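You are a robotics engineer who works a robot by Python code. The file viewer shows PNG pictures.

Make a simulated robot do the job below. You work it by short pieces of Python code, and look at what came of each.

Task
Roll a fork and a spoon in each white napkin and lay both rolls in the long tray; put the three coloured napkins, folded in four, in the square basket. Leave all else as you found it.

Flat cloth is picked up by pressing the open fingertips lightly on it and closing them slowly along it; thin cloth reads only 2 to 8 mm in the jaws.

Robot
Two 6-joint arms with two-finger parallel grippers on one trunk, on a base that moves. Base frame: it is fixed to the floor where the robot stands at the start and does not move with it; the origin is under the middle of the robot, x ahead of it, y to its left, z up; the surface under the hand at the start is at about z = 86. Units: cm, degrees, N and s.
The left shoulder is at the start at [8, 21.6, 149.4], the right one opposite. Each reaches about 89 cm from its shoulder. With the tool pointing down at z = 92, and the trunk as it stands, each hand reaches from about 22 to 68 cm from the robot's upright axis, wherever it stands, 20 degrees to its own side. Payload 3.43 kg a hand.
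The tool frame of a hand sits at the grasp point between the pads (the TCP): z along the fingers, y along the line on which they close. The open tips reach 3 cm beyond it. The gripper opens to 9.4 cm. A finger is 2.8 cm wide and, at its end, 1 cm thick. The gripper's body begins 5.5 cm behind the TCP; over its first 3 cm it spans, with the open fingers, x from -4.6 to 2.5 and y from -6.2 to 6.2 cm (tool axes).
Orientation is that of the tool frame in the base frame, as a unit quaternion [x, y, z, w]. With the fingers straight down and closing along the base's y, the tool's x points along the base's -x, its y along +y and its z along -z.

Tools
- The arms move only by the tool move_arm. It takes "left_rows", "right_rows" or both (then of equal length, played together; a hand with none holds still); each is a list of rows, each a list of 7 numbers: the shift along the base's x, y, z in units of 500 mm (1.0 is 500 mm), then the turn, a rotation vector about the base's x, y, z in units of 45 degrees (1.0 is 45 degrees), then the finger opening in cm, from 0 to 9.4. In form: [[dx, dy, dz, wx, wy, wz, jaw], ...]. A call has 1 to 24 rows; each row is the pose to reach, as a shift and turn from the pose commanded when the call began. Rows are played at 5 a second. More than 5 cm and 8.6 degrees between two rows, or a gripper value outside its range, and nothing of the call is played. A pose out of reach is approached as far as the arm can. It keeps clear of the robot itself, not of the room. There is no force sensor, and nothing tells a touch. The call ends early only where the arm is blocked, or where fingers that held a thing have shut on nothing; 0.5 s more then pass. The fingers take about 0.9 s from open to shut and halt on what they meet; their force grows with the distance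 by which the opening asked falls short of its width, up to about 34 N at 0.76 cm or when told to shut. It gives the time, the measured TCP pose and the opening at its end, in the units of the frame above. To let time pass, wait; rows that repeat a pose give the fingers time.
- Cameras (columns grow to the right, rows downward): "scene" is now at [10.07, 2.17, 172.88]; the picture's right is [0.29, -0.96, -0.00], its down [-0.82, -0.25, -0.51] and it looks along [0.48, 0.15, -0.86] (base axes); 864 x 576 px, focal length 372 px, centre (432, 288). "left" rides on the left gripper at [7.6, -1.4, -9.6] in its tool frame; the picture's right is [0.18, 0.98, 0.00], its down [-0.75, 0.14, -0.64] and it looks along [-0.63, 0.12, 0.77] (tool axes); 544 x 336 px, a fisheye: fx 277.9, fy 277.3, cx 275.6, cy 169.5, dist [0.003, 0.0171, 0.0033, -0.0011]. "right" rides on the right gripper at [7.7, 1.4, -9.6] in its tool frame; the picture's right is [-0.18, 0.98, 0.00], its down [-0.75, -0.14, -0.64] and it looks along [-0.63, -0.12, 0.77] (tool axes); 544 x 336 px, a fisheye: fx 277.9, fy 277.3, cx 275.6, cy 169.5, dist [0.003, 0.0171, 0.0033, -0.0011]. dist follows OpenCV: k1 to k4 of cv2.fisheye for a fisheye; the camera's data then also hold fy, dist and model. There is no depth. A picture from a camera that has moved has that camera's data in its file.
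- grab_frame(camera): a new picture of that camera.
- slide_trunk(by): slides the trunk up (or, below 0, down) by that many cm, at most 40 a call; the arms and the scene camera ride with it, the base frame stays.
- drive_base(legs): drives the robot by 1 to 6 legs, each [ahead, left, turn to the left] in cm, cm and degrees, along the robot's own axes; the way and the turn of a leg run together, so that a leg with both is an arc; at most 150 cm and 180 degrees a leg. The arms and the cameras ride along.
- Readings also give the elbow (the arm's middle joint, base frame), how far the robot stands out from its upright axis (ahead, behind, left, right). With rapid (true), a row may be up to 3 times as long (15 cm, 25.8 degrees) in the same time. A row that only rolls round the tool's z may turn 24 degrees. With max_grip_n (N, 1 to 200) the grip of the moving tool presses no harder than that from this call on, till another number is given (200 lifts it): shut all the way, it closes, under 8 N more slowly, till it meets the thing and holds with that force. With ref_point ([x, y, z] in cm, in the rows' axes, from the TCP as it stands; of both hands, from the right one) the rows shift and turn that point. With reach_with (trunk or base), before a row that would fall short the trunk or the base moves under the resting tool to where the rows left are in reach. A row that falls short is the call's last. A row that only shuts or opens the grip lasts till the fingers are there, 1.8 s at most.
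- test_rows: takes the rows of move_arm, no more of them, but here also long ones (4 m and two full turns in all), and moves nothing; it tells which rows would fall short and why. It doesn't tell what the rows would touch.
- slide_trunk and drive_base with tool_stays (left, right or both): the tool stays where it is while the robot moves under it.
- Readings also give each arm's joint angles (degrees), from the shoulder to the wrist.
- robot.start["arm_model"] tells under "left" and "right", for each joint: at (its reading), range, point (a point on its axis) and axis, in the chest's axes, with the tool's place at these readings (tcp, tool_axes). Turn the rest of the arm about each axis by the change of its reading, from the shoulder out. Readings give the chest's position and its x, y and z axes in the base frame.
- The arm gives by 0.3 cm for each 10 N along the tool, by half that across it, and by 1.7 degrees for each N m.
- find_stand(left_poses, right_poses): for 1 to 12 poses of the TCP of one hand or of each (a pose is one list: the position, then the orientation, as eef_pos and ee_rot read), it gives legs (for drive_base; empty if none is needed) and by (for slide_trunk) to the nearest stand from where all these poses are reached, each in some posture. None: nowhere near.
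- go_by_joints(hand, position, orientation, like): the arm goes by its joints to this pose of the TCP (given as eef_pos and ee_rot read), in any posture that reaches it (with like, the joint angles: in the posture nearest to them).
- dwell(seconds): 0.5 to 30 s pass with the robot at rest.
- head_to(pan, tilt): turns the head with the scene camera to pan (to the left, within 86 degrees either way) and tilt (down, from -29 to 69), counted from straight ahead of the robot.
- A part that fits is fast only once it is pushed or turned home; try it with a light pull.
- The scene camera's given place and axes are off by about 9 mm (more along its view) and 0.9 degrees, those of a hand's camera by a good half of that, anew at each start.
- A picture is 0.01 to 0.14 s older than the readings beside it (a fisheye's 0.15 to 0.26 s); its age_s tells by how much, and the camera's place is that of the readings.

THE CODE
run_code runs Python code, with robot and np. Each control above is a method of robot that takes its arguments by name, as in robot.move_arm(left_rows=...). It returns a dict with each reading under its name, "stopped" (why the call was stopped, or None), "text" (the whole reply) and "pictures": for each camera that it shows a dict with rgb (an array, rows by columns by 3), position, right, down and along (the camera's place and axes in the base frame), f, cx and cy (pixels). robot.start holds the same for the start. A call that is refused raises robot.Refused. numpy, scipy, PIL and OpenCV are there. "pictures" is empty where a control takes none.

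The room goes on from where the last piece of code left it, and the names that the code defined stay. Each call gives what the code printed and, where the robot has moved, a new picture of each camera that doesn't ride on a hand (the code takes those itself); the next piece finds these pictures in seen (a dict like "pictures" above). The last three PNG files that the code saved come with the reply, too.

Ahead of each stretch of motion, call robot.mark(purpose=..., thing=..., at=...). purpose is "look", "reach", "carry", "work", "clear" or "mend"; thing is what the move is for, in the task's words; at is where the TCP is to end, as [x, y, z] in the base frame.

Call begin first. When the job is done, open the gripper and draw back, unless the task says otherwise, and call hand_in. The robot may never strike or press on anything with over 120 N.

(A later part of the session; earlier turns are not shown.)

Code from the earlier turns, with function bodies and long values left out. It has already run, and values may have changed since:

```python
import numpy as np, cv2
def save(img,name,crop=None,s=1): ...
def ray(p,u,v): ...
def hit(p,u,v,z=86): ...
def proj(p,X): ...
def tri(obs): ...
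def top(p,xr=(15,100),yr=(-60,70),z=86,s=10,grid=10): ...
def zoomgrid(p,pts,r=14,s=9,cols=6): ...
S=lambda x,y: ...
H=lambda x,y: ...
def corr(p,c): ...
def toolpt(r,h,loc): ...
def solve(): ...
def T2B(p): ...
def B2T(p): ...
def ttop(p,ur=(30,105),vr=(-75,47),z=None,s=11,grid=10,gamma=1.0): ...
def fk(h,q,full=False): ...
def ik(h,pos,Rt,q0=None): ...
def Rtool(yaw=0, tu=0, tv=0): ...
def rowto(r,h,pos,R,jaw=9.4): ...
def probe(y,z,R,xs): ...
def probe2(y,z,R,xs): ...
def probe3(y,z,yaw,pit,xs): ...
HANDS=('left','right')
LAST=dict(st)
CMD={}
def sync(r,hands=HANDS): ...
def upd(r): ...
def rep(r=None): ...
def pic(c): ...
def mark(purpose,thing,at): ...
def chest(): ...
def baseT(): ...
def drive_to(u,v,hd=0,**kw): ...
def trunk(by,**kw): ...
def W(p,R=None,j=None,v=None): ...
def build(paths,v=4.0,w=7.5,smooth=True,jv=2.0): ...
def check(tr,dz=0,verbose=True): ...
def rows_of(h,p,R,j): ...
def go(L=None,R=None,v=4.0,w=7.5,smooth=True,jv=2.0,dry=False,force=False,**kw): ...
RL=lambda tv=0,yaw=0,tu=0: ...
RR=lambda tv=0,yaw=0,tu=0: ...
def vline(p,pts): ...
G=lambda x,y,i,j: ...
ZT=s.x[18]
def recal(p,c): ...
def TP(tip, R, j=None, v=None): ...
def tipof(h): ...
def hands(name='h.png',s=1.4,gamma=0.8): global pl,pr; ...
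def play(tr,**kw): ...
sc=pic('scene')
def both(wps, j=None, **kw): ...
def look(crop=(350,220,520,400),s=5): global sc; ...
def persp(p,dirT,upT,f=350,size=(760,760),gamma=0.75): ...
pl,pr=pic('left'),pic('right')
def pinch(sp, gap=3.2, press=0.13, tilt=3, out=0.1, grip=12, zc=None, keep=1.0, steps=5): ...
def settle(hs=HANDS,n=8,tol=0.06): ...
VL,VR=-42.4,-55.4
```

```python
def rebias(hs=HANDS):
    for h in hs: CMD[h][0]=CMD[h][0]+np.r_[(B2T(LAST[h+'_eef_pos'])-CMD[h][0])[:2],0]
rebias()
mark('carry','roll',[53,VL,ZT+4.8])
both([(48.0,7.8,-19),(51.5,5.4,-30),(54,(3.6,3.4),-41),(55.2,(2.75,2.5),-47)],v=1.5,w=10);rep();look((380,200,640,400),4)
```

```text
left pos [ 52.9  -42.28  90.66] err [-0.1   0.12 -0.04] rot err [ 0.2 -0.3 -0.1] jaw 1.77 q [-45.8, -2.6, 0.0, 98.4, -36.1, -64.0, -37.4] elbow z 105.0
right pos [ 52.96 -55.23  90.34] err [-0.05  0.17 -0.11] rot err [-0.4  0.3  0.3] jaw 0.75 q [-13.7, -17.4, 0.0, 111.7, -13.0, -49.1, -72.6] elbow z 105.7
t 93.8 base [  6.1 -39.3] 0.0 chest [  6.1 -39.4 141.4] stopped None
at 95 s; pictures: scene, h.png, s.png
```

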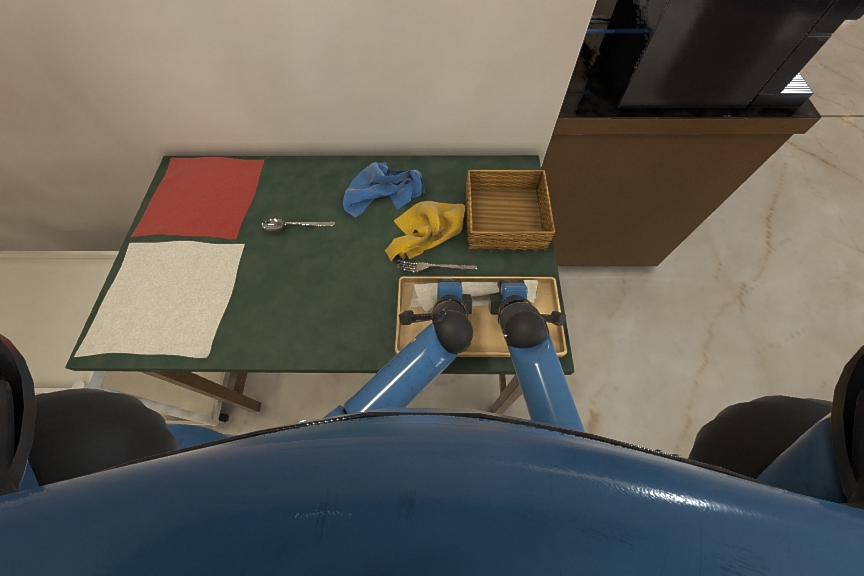

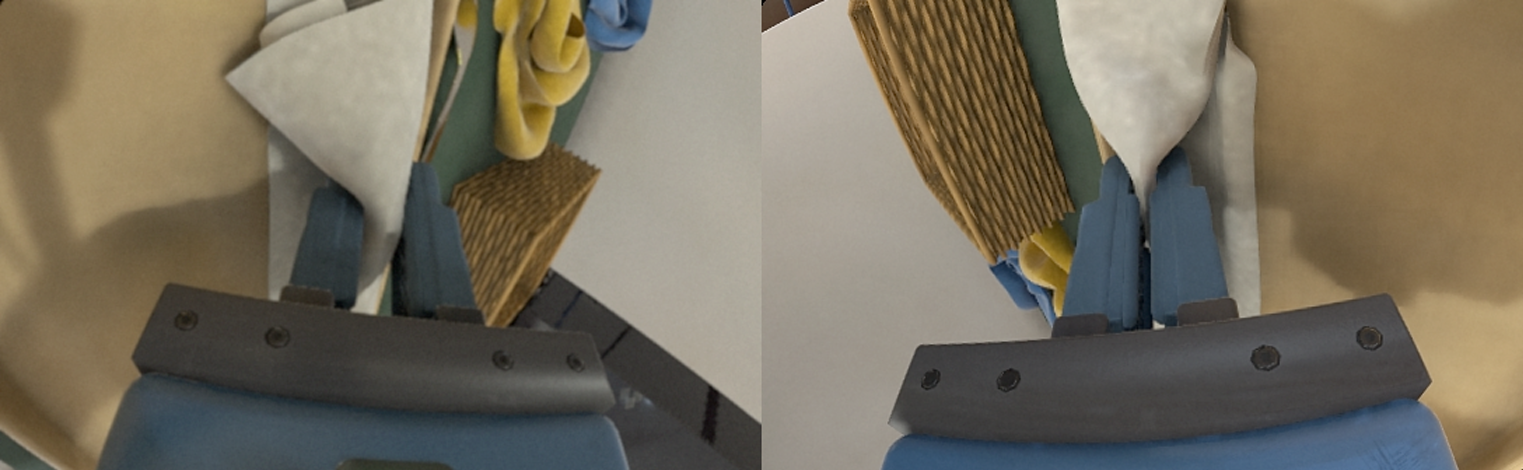

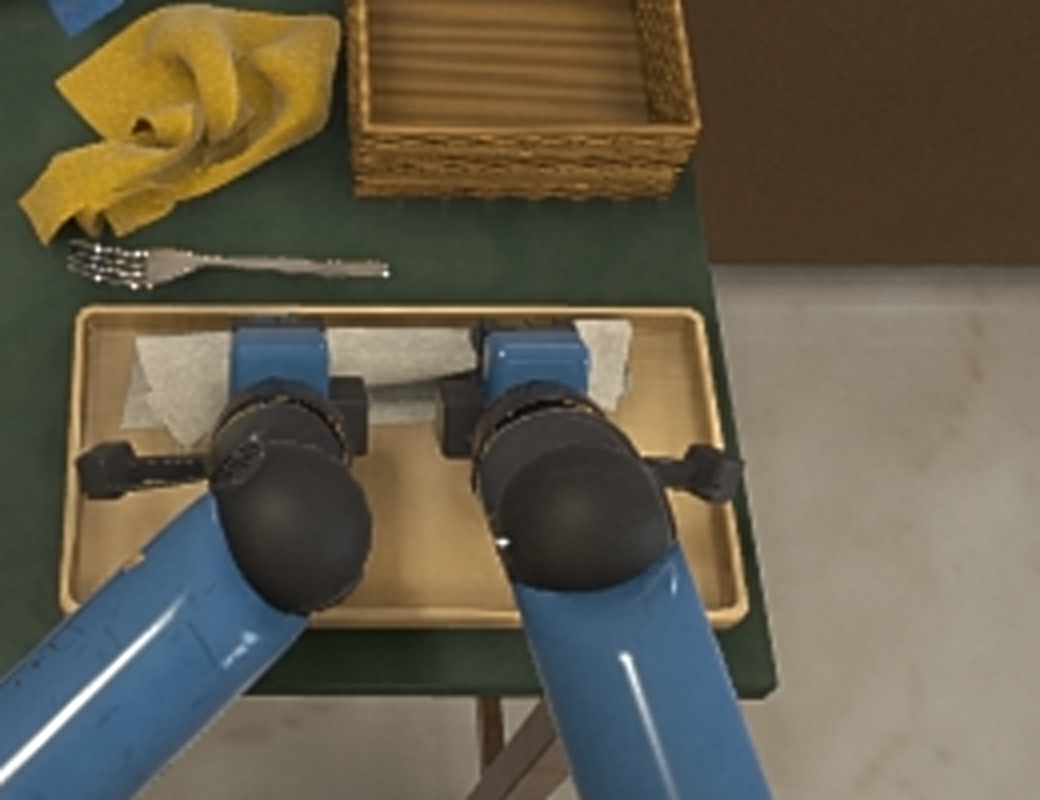

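```python
mark('clear','roll',[46,VL,ZT+11])
both([(55.2,(2.8,2.55),-47,(3.5,2.7))],jv=10)
hands('h0.png')
both([(52.2,(4.4,4.2),-47,None,1.0),(49.5,6.5,-42,None,1.6),(48.5,9,-30,None,2.5)]);rep();look((380,200,640,400),4)
```

```text
left pos [ 47.03 -42.3   97.41] err [ 0.03  0.1  -0.09] rot err [ 0.1  0.3 -0.3] jaw 3.45 q [-46.9, -1.1, 0.0, 116.3, -21.3, -93.5, -48.7] elbow z 105.1
right pos [ 47.1  -55.29  97.4 ] err [ 0.1   0.11 -0.1 ] rot err [ 0.2  0.1 -0. ] jaw 2.67 q [-14.0, -17.0, 0.0, 130.9, -6.7, -84.8, -77.2] elbow z 105.7
t 98.7 base [  6.1 -39.3] 0.0 chest [  6.1 -39.4 141.4] stopped None
at 99 s; pictures: scene, h0.png, h.png, s.png
```

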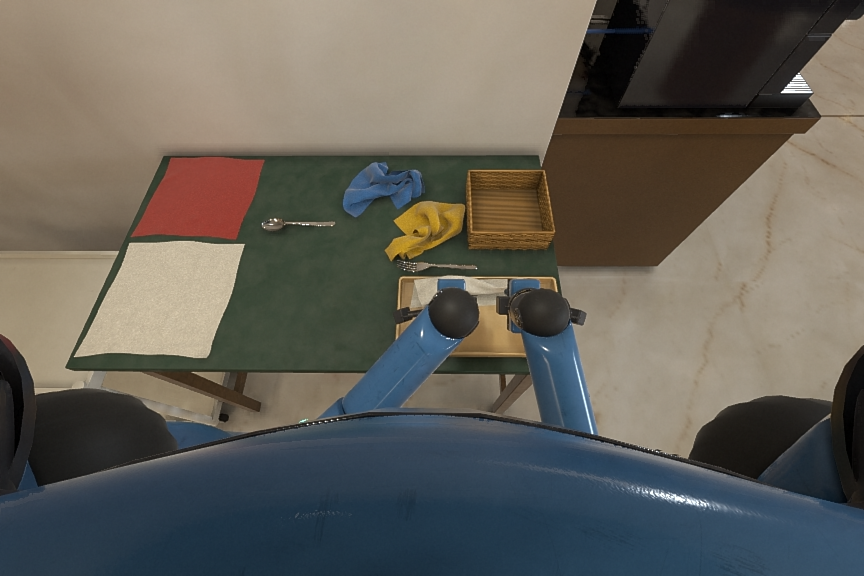

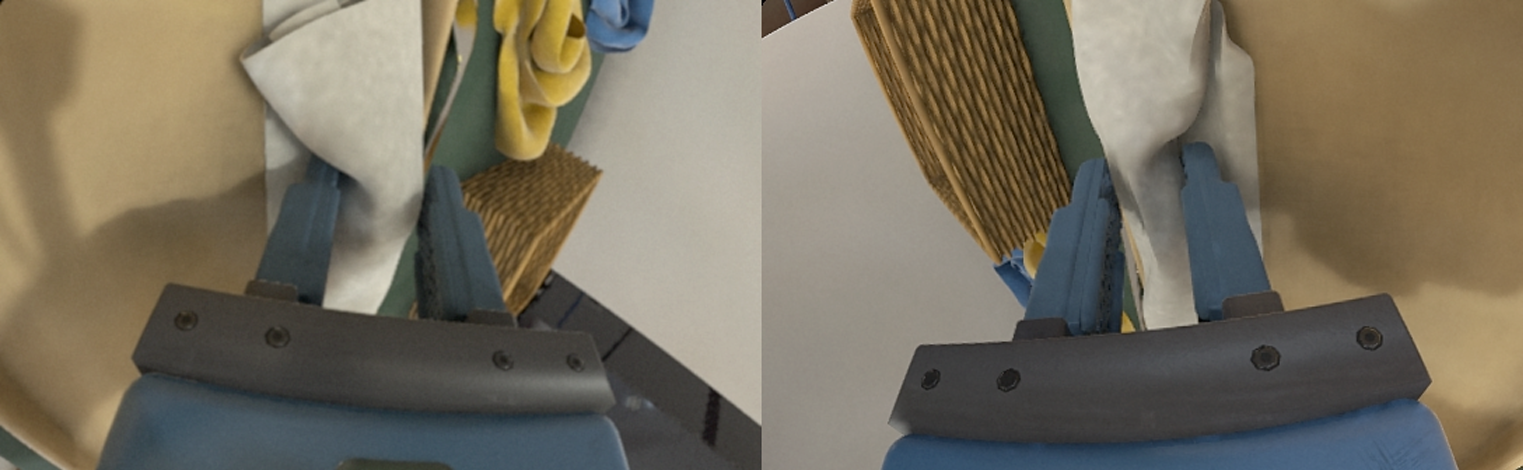

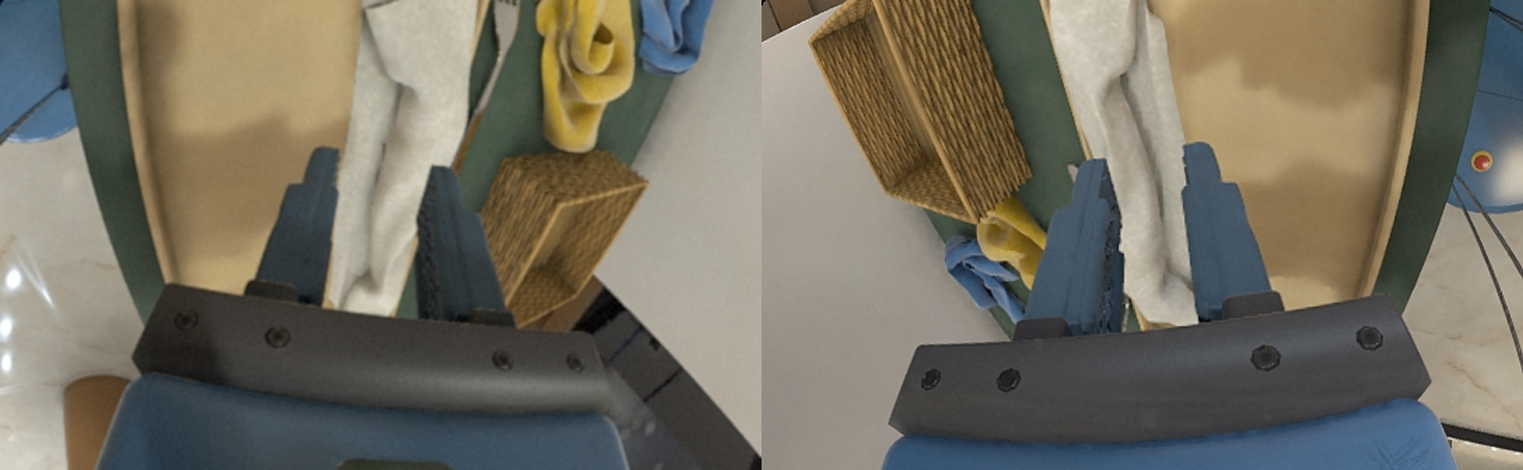

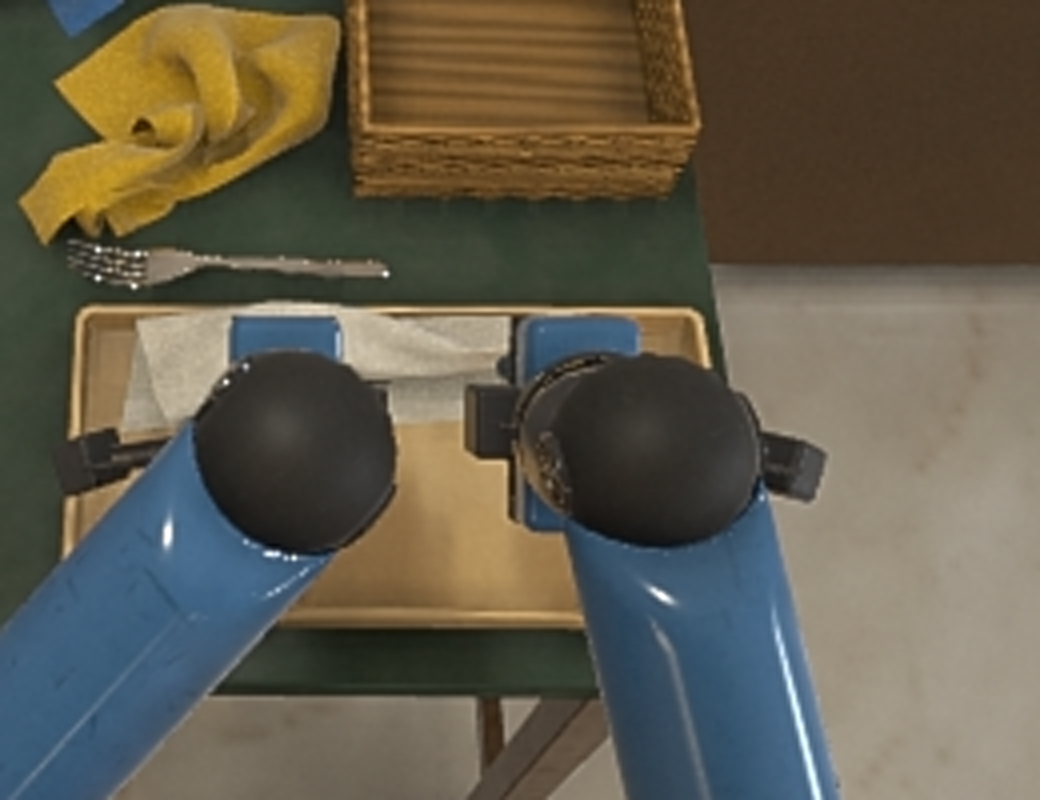

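```python
mark('reach','fork',[61.5,-40.3,ZT+10])
go([TP([52,-28,ZT+10],RL(-18)),TP([58,-14,ZT+9],RL(-10),3.4)],[TP([54,-49,ZT+10],RR(-18)),TP([61.3,-40.3,ZT+7],RR(-5),3.0)]);rep();look((380,200,640,400),4)
save(np.hstack([ttop(pr,(42,68),(-60,-27),s=22,grid=2,z=ZT+1),ttop(sc,(42,68),(-70,-27),s=22,grid=2,z=ZT+1)]),'t.png')
```

```text
left pos [ 57.41 -13.89  97.88] err [-0.06  0.11  0.02] rot err [ 0.1  0.1 -0.2] jaw 3.45 q [5.9, 10.5, 0.0, 107.4, 1.1, -108.1, -95.6] elbow z 106.5
right pos [ 61.07 -40.25  95.88] err [ 0.03  0.05 -0.01] rot err [ 0.1 -0.1 -0.1] jaw 2.97 q [-24.7, 24.6, 0.0, 83.4, -2.0, -103.3, -65.8] elbow z 110.0
t 100.9 base [  6.1 -39.3] 0.0 chest [  6.  -39.5 141.4] stopped None
at 101 s; pictures: scene, h.png, s.png, t.png
```

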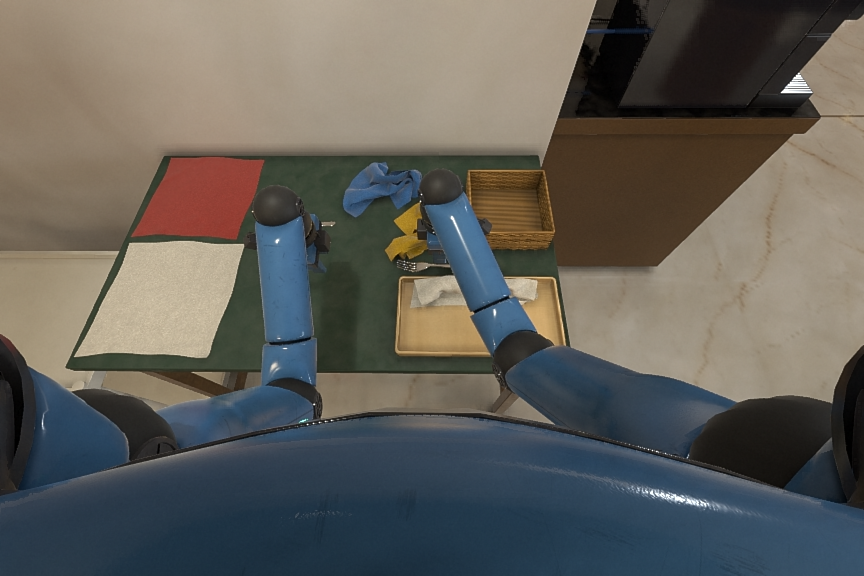

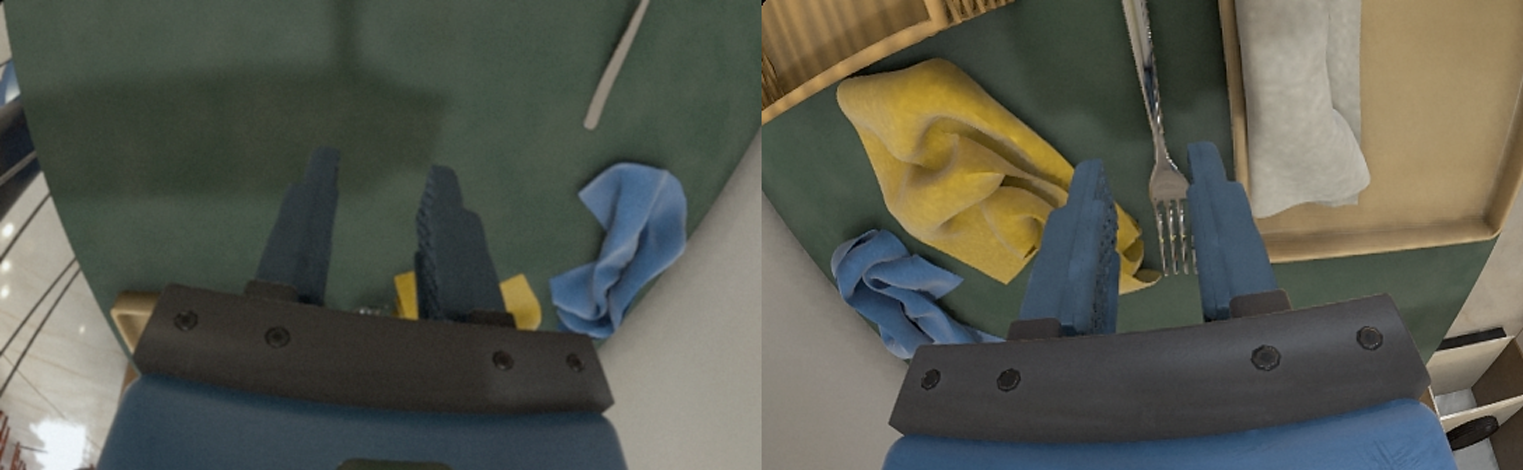

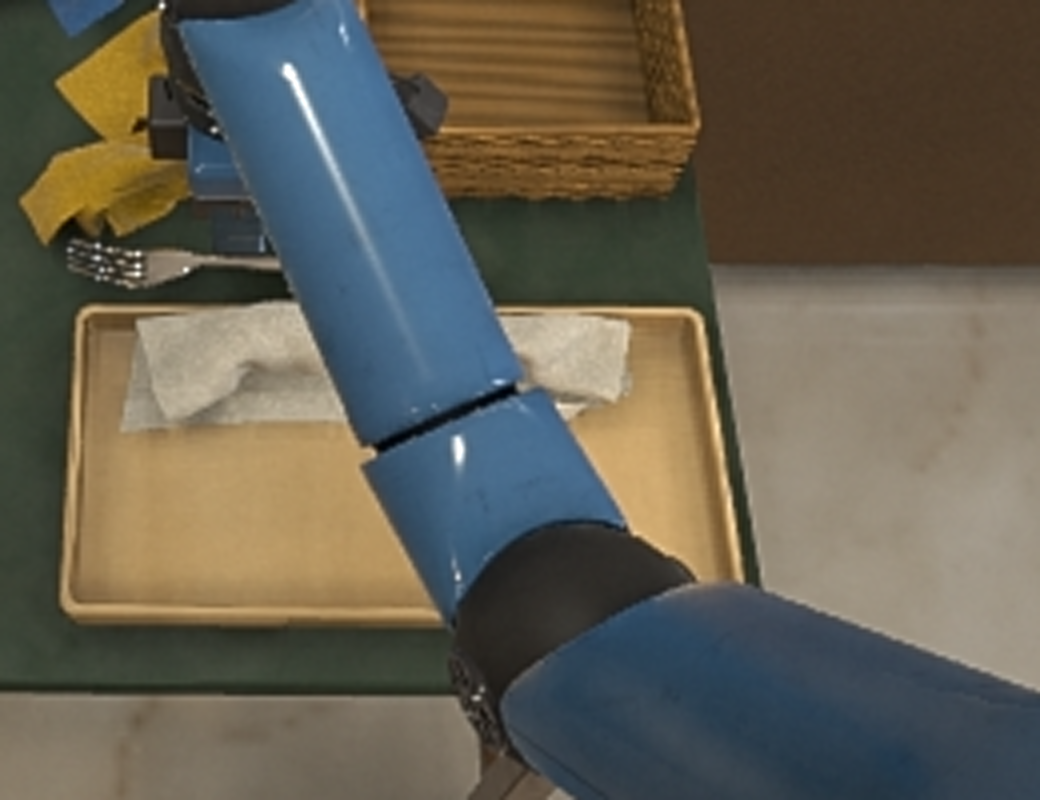

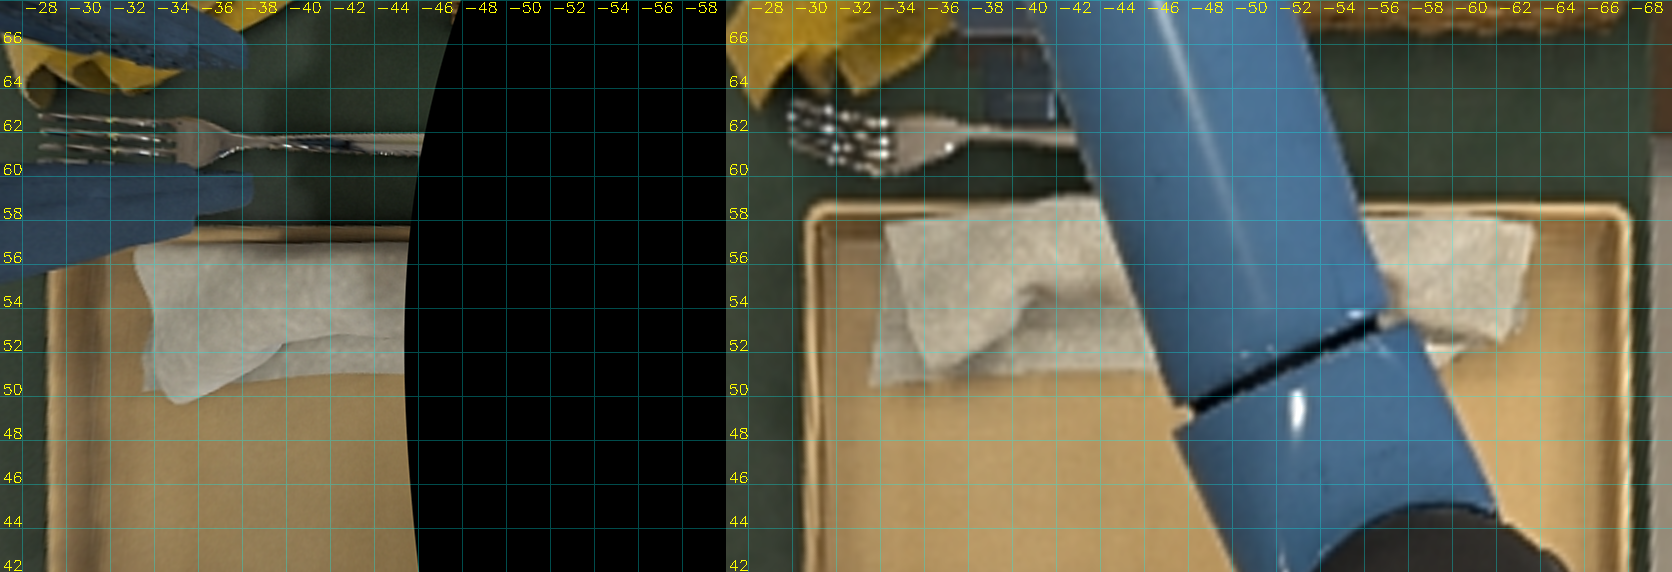

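```python
mark('reach','fork',[61.4,-40,ZT+3.3])
go(None,[TP([61.5,-40,ZT+1.6],RR(-4),2.4,2.5),TP([61.5,-40,ZT+0.35],RR(-3),2.2,0.8)],max_grip_n=15)
go(None,[W(None,None,0)],jv=10);rep()
hands('h0.png')
if LAST['right_opening']>0.4:
    mark('carry','fork',[60,-36,ZT+12])
    go(None,[TP([61.4,-40,ZT+3],RR(-3),None,2),TP([59,-38,ZT+9],RR(-8))])
rep();hands()
```

```text
left pos [ 57.44 -13.89  97.81] err [-0.04  0.11 -0.05] rot err [ 0.1  0.1 -0.2] jaw 3.45 q [5.8, 10.4, 0.0, 107.5, 1.0, -108.0, -95.5] elbow z 106.4
right pos [ 61.46 -39.81  89.2 ] err [ 0.12  0.19 -0.05] rot err [ 0.1 -0.1 -0. ] jaw 0.69 q [-24.7, 25.6, 0.0, 70.0, -1.3, -92.7, -65.4] elbow z 110.3
t 103.4 base [  6.1 -39.3] 0.0 chest [  6.1 -39.4 141.4] stopped None
left pos [ 57.43 -13.87  97.81] err [-0.05  0.13 -0.05] rot err [ 0.1  0.1 -0.2] jaw 3.45 q [5.8, 10.4, 0.0, 107.5, 1.0, -108.0, -95.5] elbow z 106.4
right pos [ 58.66 -37.86  97.8 ] err [ 0.08  0.14 -0.07] rot err [-0.   0.1 -0.1] jaw 0.69 q [-29.0, 22.1, 0.0, 90.6, -3.9, -105.8, -62.3] elbow z 109.2
t 104.7 base [  6.1 -39.3] 0.0 chest [  6.1 -39.4 141.4] stopped None
at 105 s; pictures: scene, h0.png, h.png
```

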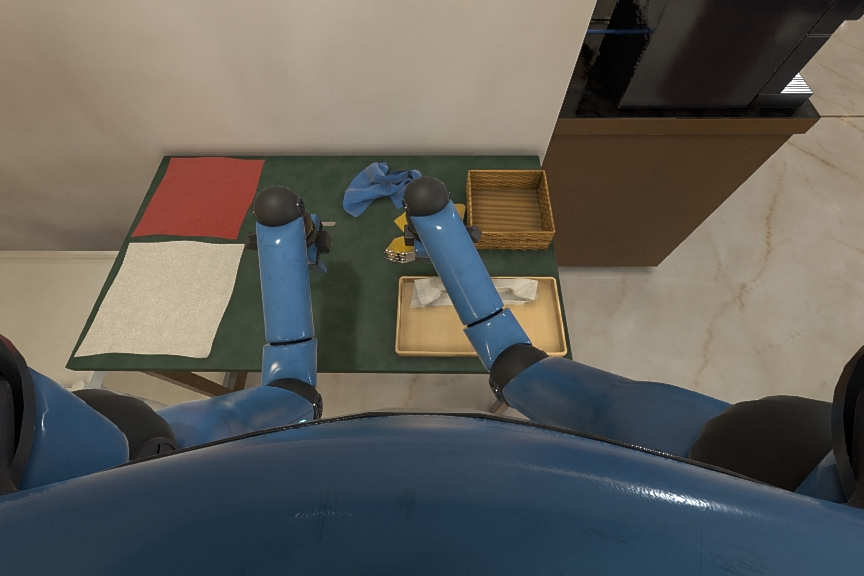

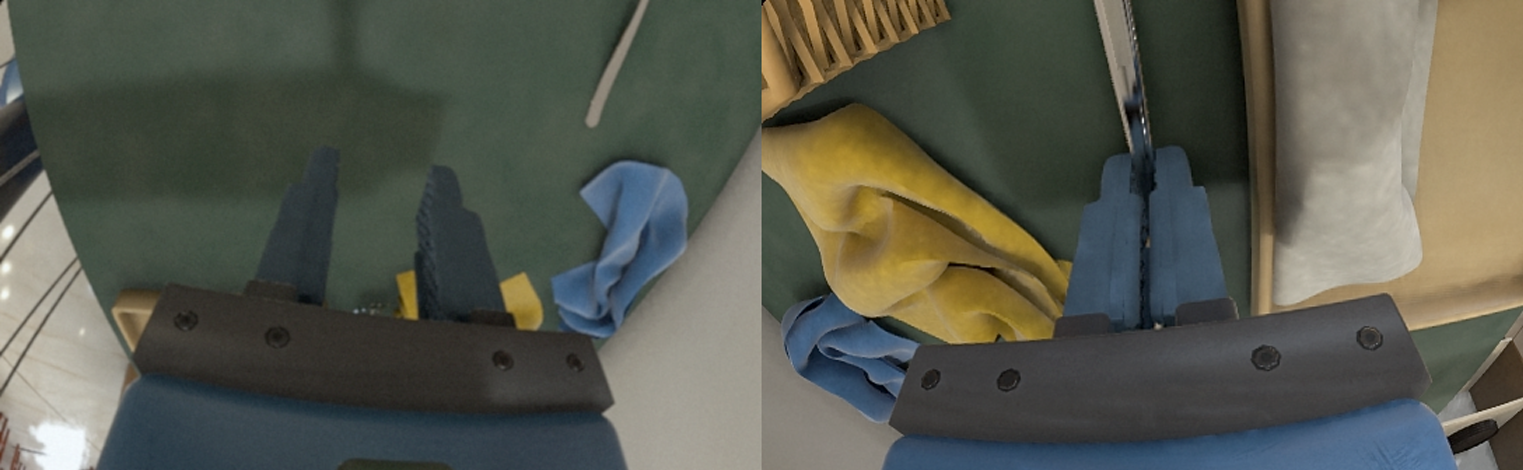

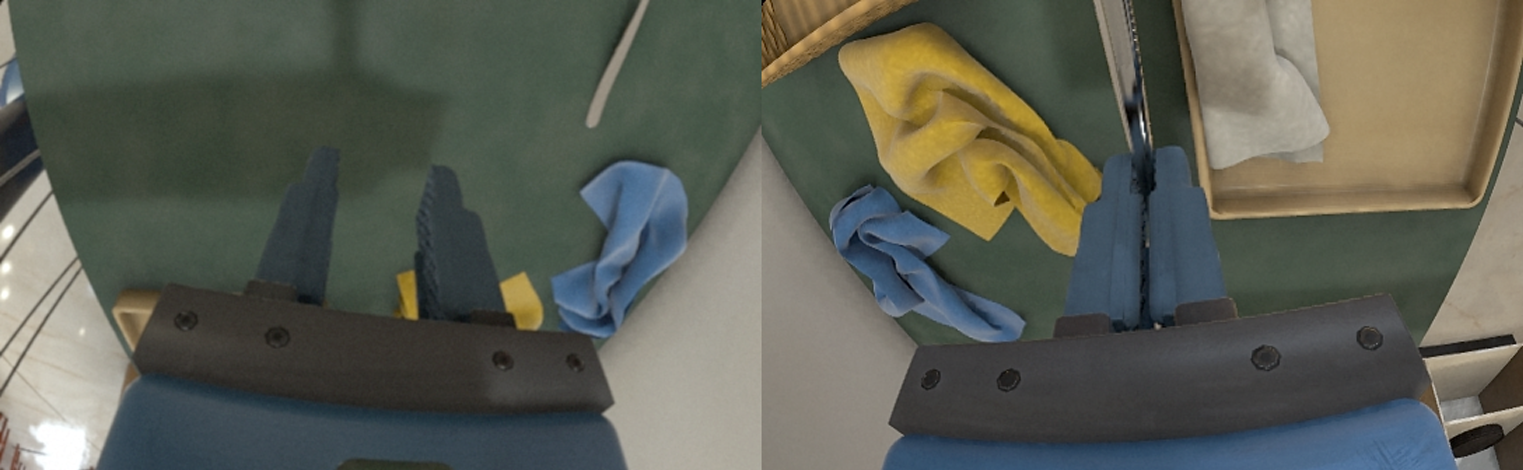

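```python
mark('reach','spoon',[74,-3.3,ZT+3.5])
go([TP([70,-5,ZT+7],RL(-11),3.2),TP([74.4,-3.3,ZT+3.6],RL(-11,2),3.0)]);rep();hands()
save(ttop(pl,(68,82),(-15,9),s=40,grid=1,z=ZT+1.5),'t.png')
```

```text
left pos [73.77 -3.16 92.48] err [-0.06  0.14  0.03] rot err [ 0.3  0.  -0. ] jaw 3.15 q [14.8, 39.3, 0.0, 51.7, 2.5, -80.4, -102.9] elbow z 115.7
right pos [ 58.65 -37.89  97.8 ] err [ 0.07  0.11 -0.07] rot err [-0.   0.1 -0.1] jaw 0.69 q [-29.1, 22.1, 0.0, 90.7, -4.0, -105.8, -62.2] elbow z 109.2
t 106.5 base [  6.1 -39.3] 0.0 chest [  6.1 -39.4 141.4] stopped None
at 107 s; pictures: scene, h.png, t.png
```

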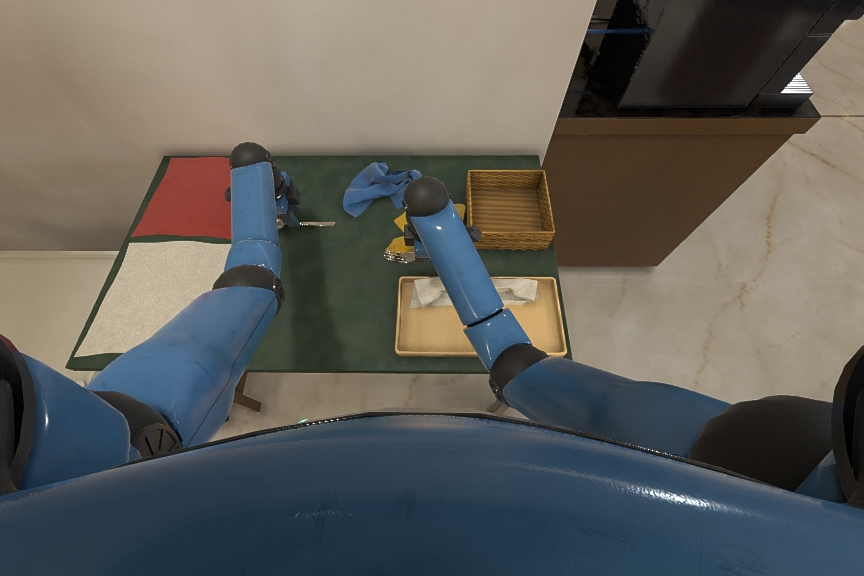

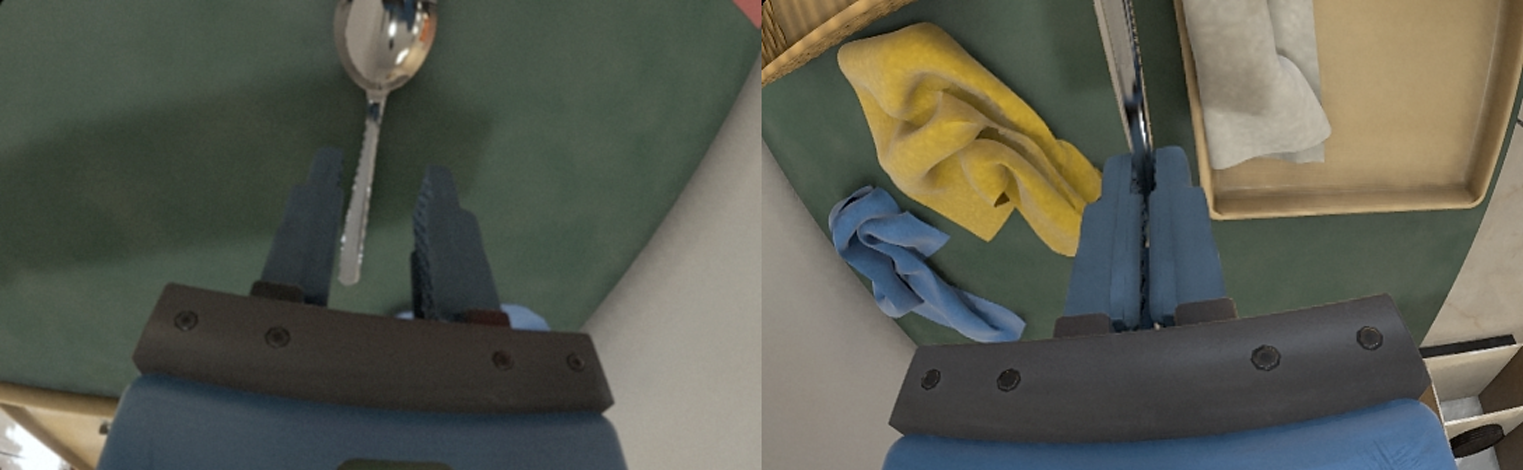

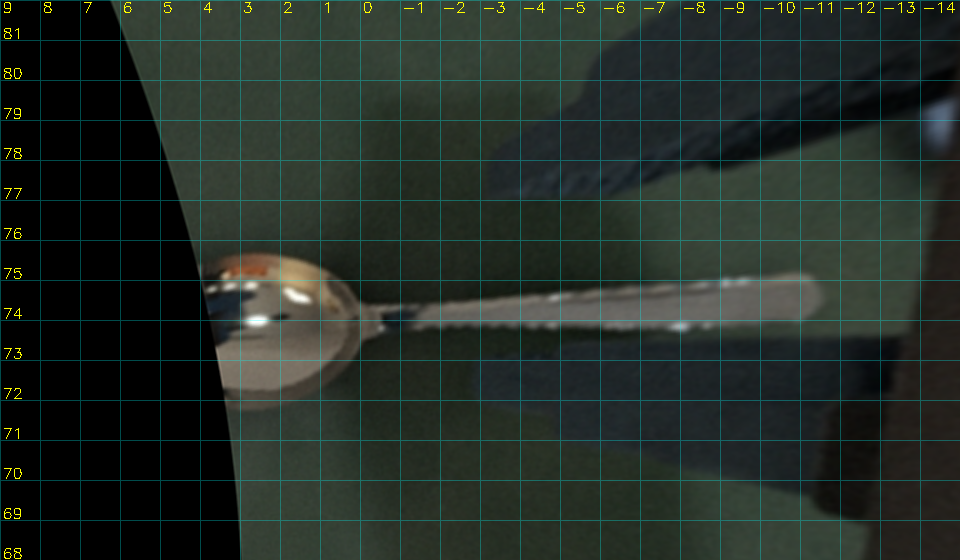

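```python
go([TP([74.2,-3.4,ZT+1.6],RL(-11,3),2.3,2.0),TP([74.25,-3.4,ZT+0.55],RL(-11,3),2.2,0.8)])
go([W(None,None,0)],jv=10);rep();hands('h0.png');print(LAST['stands out'])
if LAST['left_opening']>0.4:
    mark('carry','spoon',[60,25,ZT+11])
    go([TP([73.5,-3.8,ZT+3.5],RL(-11,3),None,2),TP([66,-14,ZT+7],RL(-11,3)),TP([60,-22,ZT+7],RL(-11,3))],[W(None),W(None),TP([59,-45,ZT+9],RR(-8))])
    print(LAST['stands out'])
    r=drive_to(7,12,0);rep()
look((330,200,620,400),4);save(ttop(sc),'t.png')
```

```text
left pos [73.64 -3.29 89.31] err [-0.04  0.11 -0.09] rot err [ 0.2  0.1 -0.1] jaw 0.75 q [14.8, 40.1, 0.0, 44.6, 2.7, -74.1, -102.2] elbow z 116.1
right pos [ 58.7  -37.87  97.78] err [ 0.12  0.13 -0.09] rot err [-0.   0.1 -0.1] jaw 0.69 q [-29.1, 22.1, 0.0, 90.7, -4.0, -105.8, -62.2] elbow z 109.2
t 109.3 base [  6.1 -39.3] 0.0 chest [  6.1 -39.4 141.4] stopped None
[71.0, 41.0, 47.0, 37.0]
[57.0, 41.0, 34.0, 37.0]
left pos [59.84 29.15 95.89] err [0. 0. 0.] rot err [0. 0. 0.] jaw 0.75 q [-5.6, 11.8, 0.0, 101.9, -1.2, -102.8, -81.8] elbow z 106.7
right pos [59.28  6.19 97.84] err [0. 0. 0.] rot err [0. 0. 0.] jaw 0.69 q [-21.2, 17.5, 0.0, 97.9, -3.0, -107.9, -69.9] elbow z 108.0
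t 115.5 base [ 6.5 11.4] 0.6 chest [  6.7  11.  141.4] stopped None
at 116 s; pictures: scene, h.png, s.png, t.png
```

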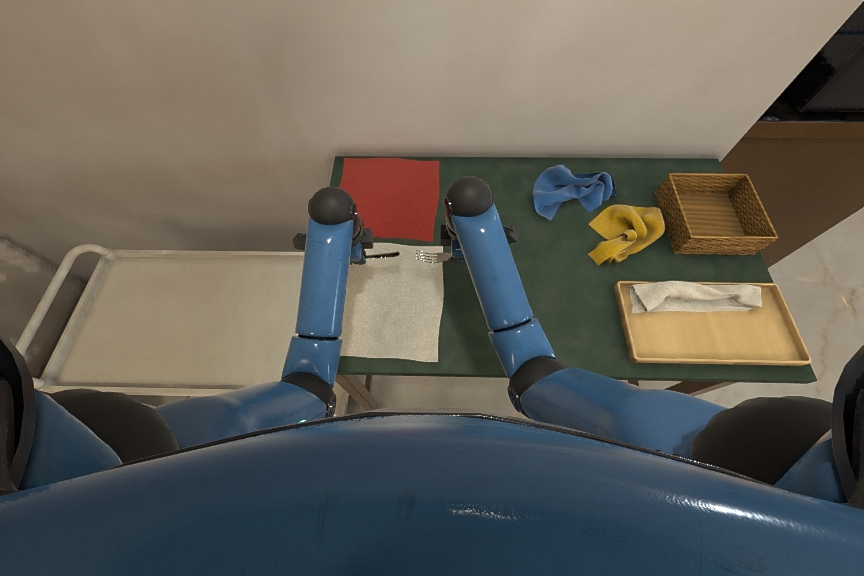

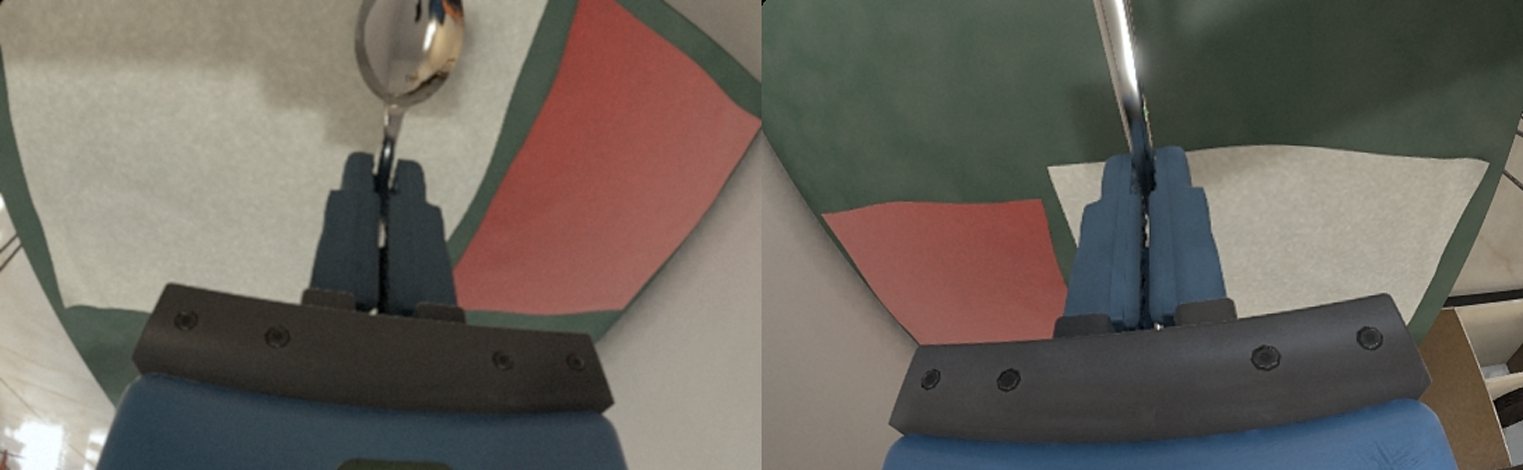

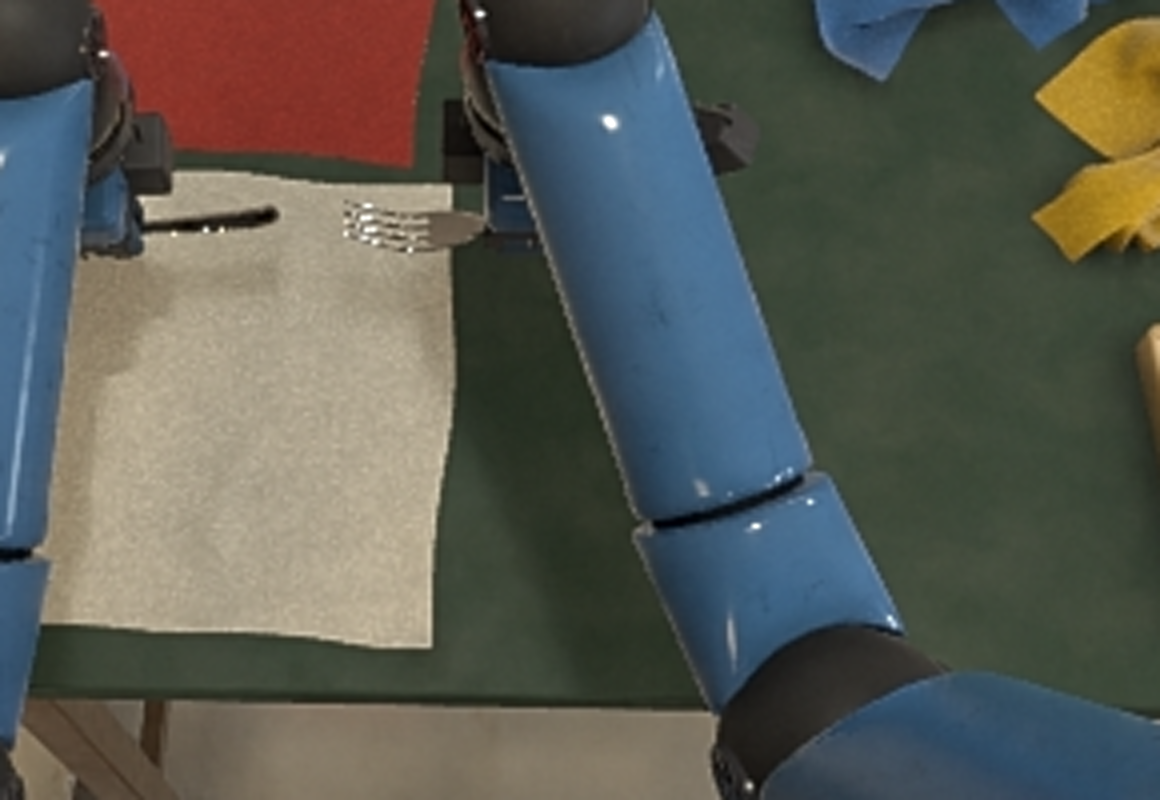

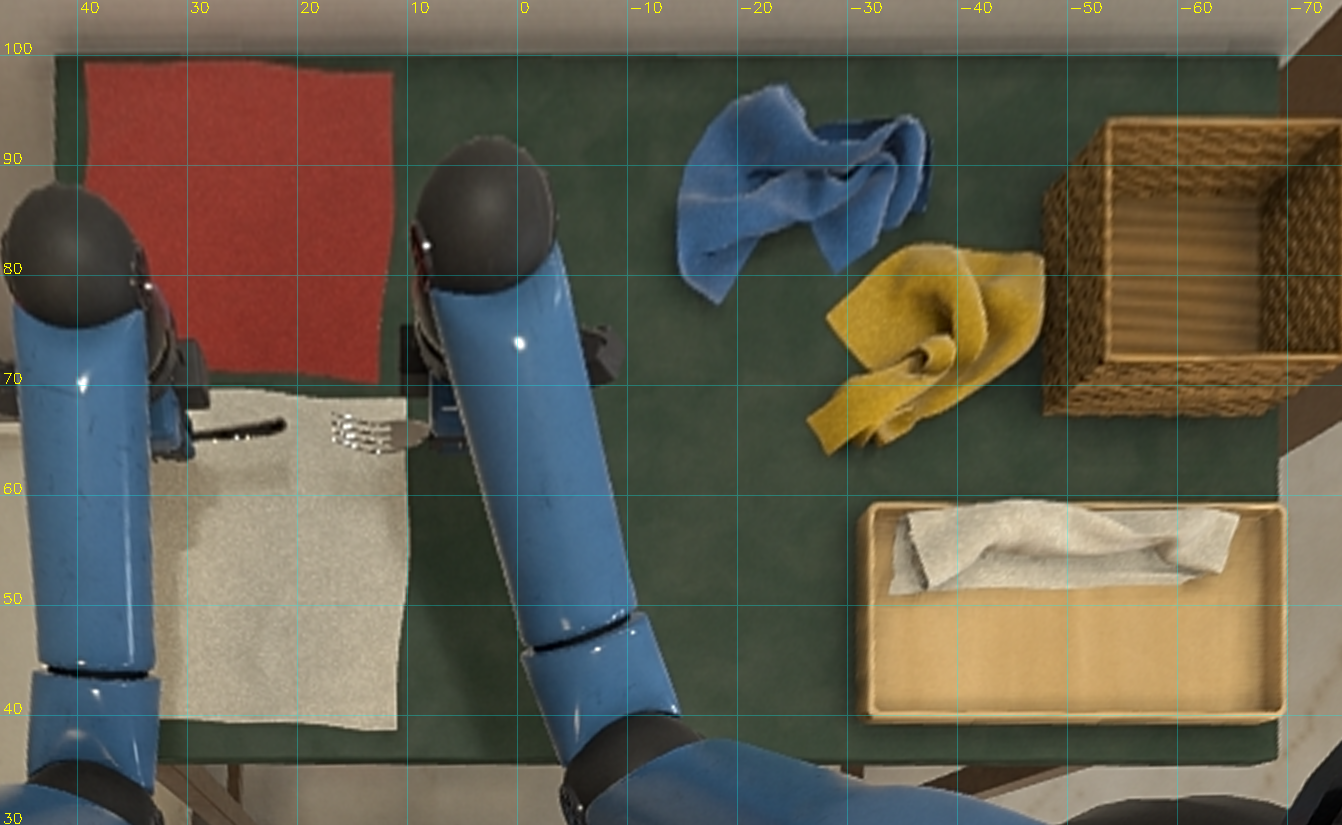

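```python
mark('carry','spoon',[57.7,25.2,ZT+3.8])
go([TP([58.4,25.6,ZT+3],RL(-11,0),None,3),TP([58.3,25.2,ZT+0.85],RL(-11,0),None,1.0)])
go([W(None,None,2.2)],jv=10);rep();hands('h0.png')
mark('carry','fork',[58.5,25,ZT+8])
go([TP([58.2,25.4,ZT+4],RL(-10,0),2.4,2.5),TP([60,31,ZT+7],RL(-8)),TP([66,41,ZT+6],RL(-3),3.2)],[W(None),TP([59,12,ZT+8],RR(-6)),TP([58.8,23,ZT+5.5],RR(-3,4))]);rep()
look((300,200,520,380),5)
save(np.hstack([ttop(p,(50,74),(8,43),s=14,grid=2,z=ZT+0.8) for p in (pl,sc,pr)]),'t.png')
```

```text
left pos [57.71 25.4  89.67] err [-0.02  0.2  -0.03] rot err [-0.3  0.1  0.3] jaw 2.25 q [-11.2, 7.3, 0.0, 96.3, -1.8, -92.8, -79.3] elbow z 105.9
right pos [59.26  6.36 97.86] err [-0.02  0.17  0.02] rot err [-0.  -0.2  0.2] jaw 0.69 q [-21.2, 17.5, 0.0, 97.9, -3.0, -107.9, -69.9] elbow z 108.0
t 117.7 base [ 6.5 11.5] 0.6 chest [  6.7  11.2 141.4] stopped None
left pos [65.81 41.18 94.93] err [-0.03  0.18  0.03] rot err [-0.4 -0.1  0.1] jaw 3.24 q [9.0, 26.2, 0.0, 79.3, 0.9, -102.5, -99.2] elbow z 110.5
right pos [58.59 23.15 94.42] err [-0.05  0.15  0.02] rot err [ 0.2 -0.4 -0. ] jaw 0.69 q [-37.5, 31.5, 0.0, 69.5, -1.9, -98.3, -56.3] elbow z 112.5
t 120.1 base [ 6.5 11.5] 0.6 chest [  6.7  11.2 141.4] stopped None
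at 120 s; pictures: scene, h.png, s.png, t.png
```

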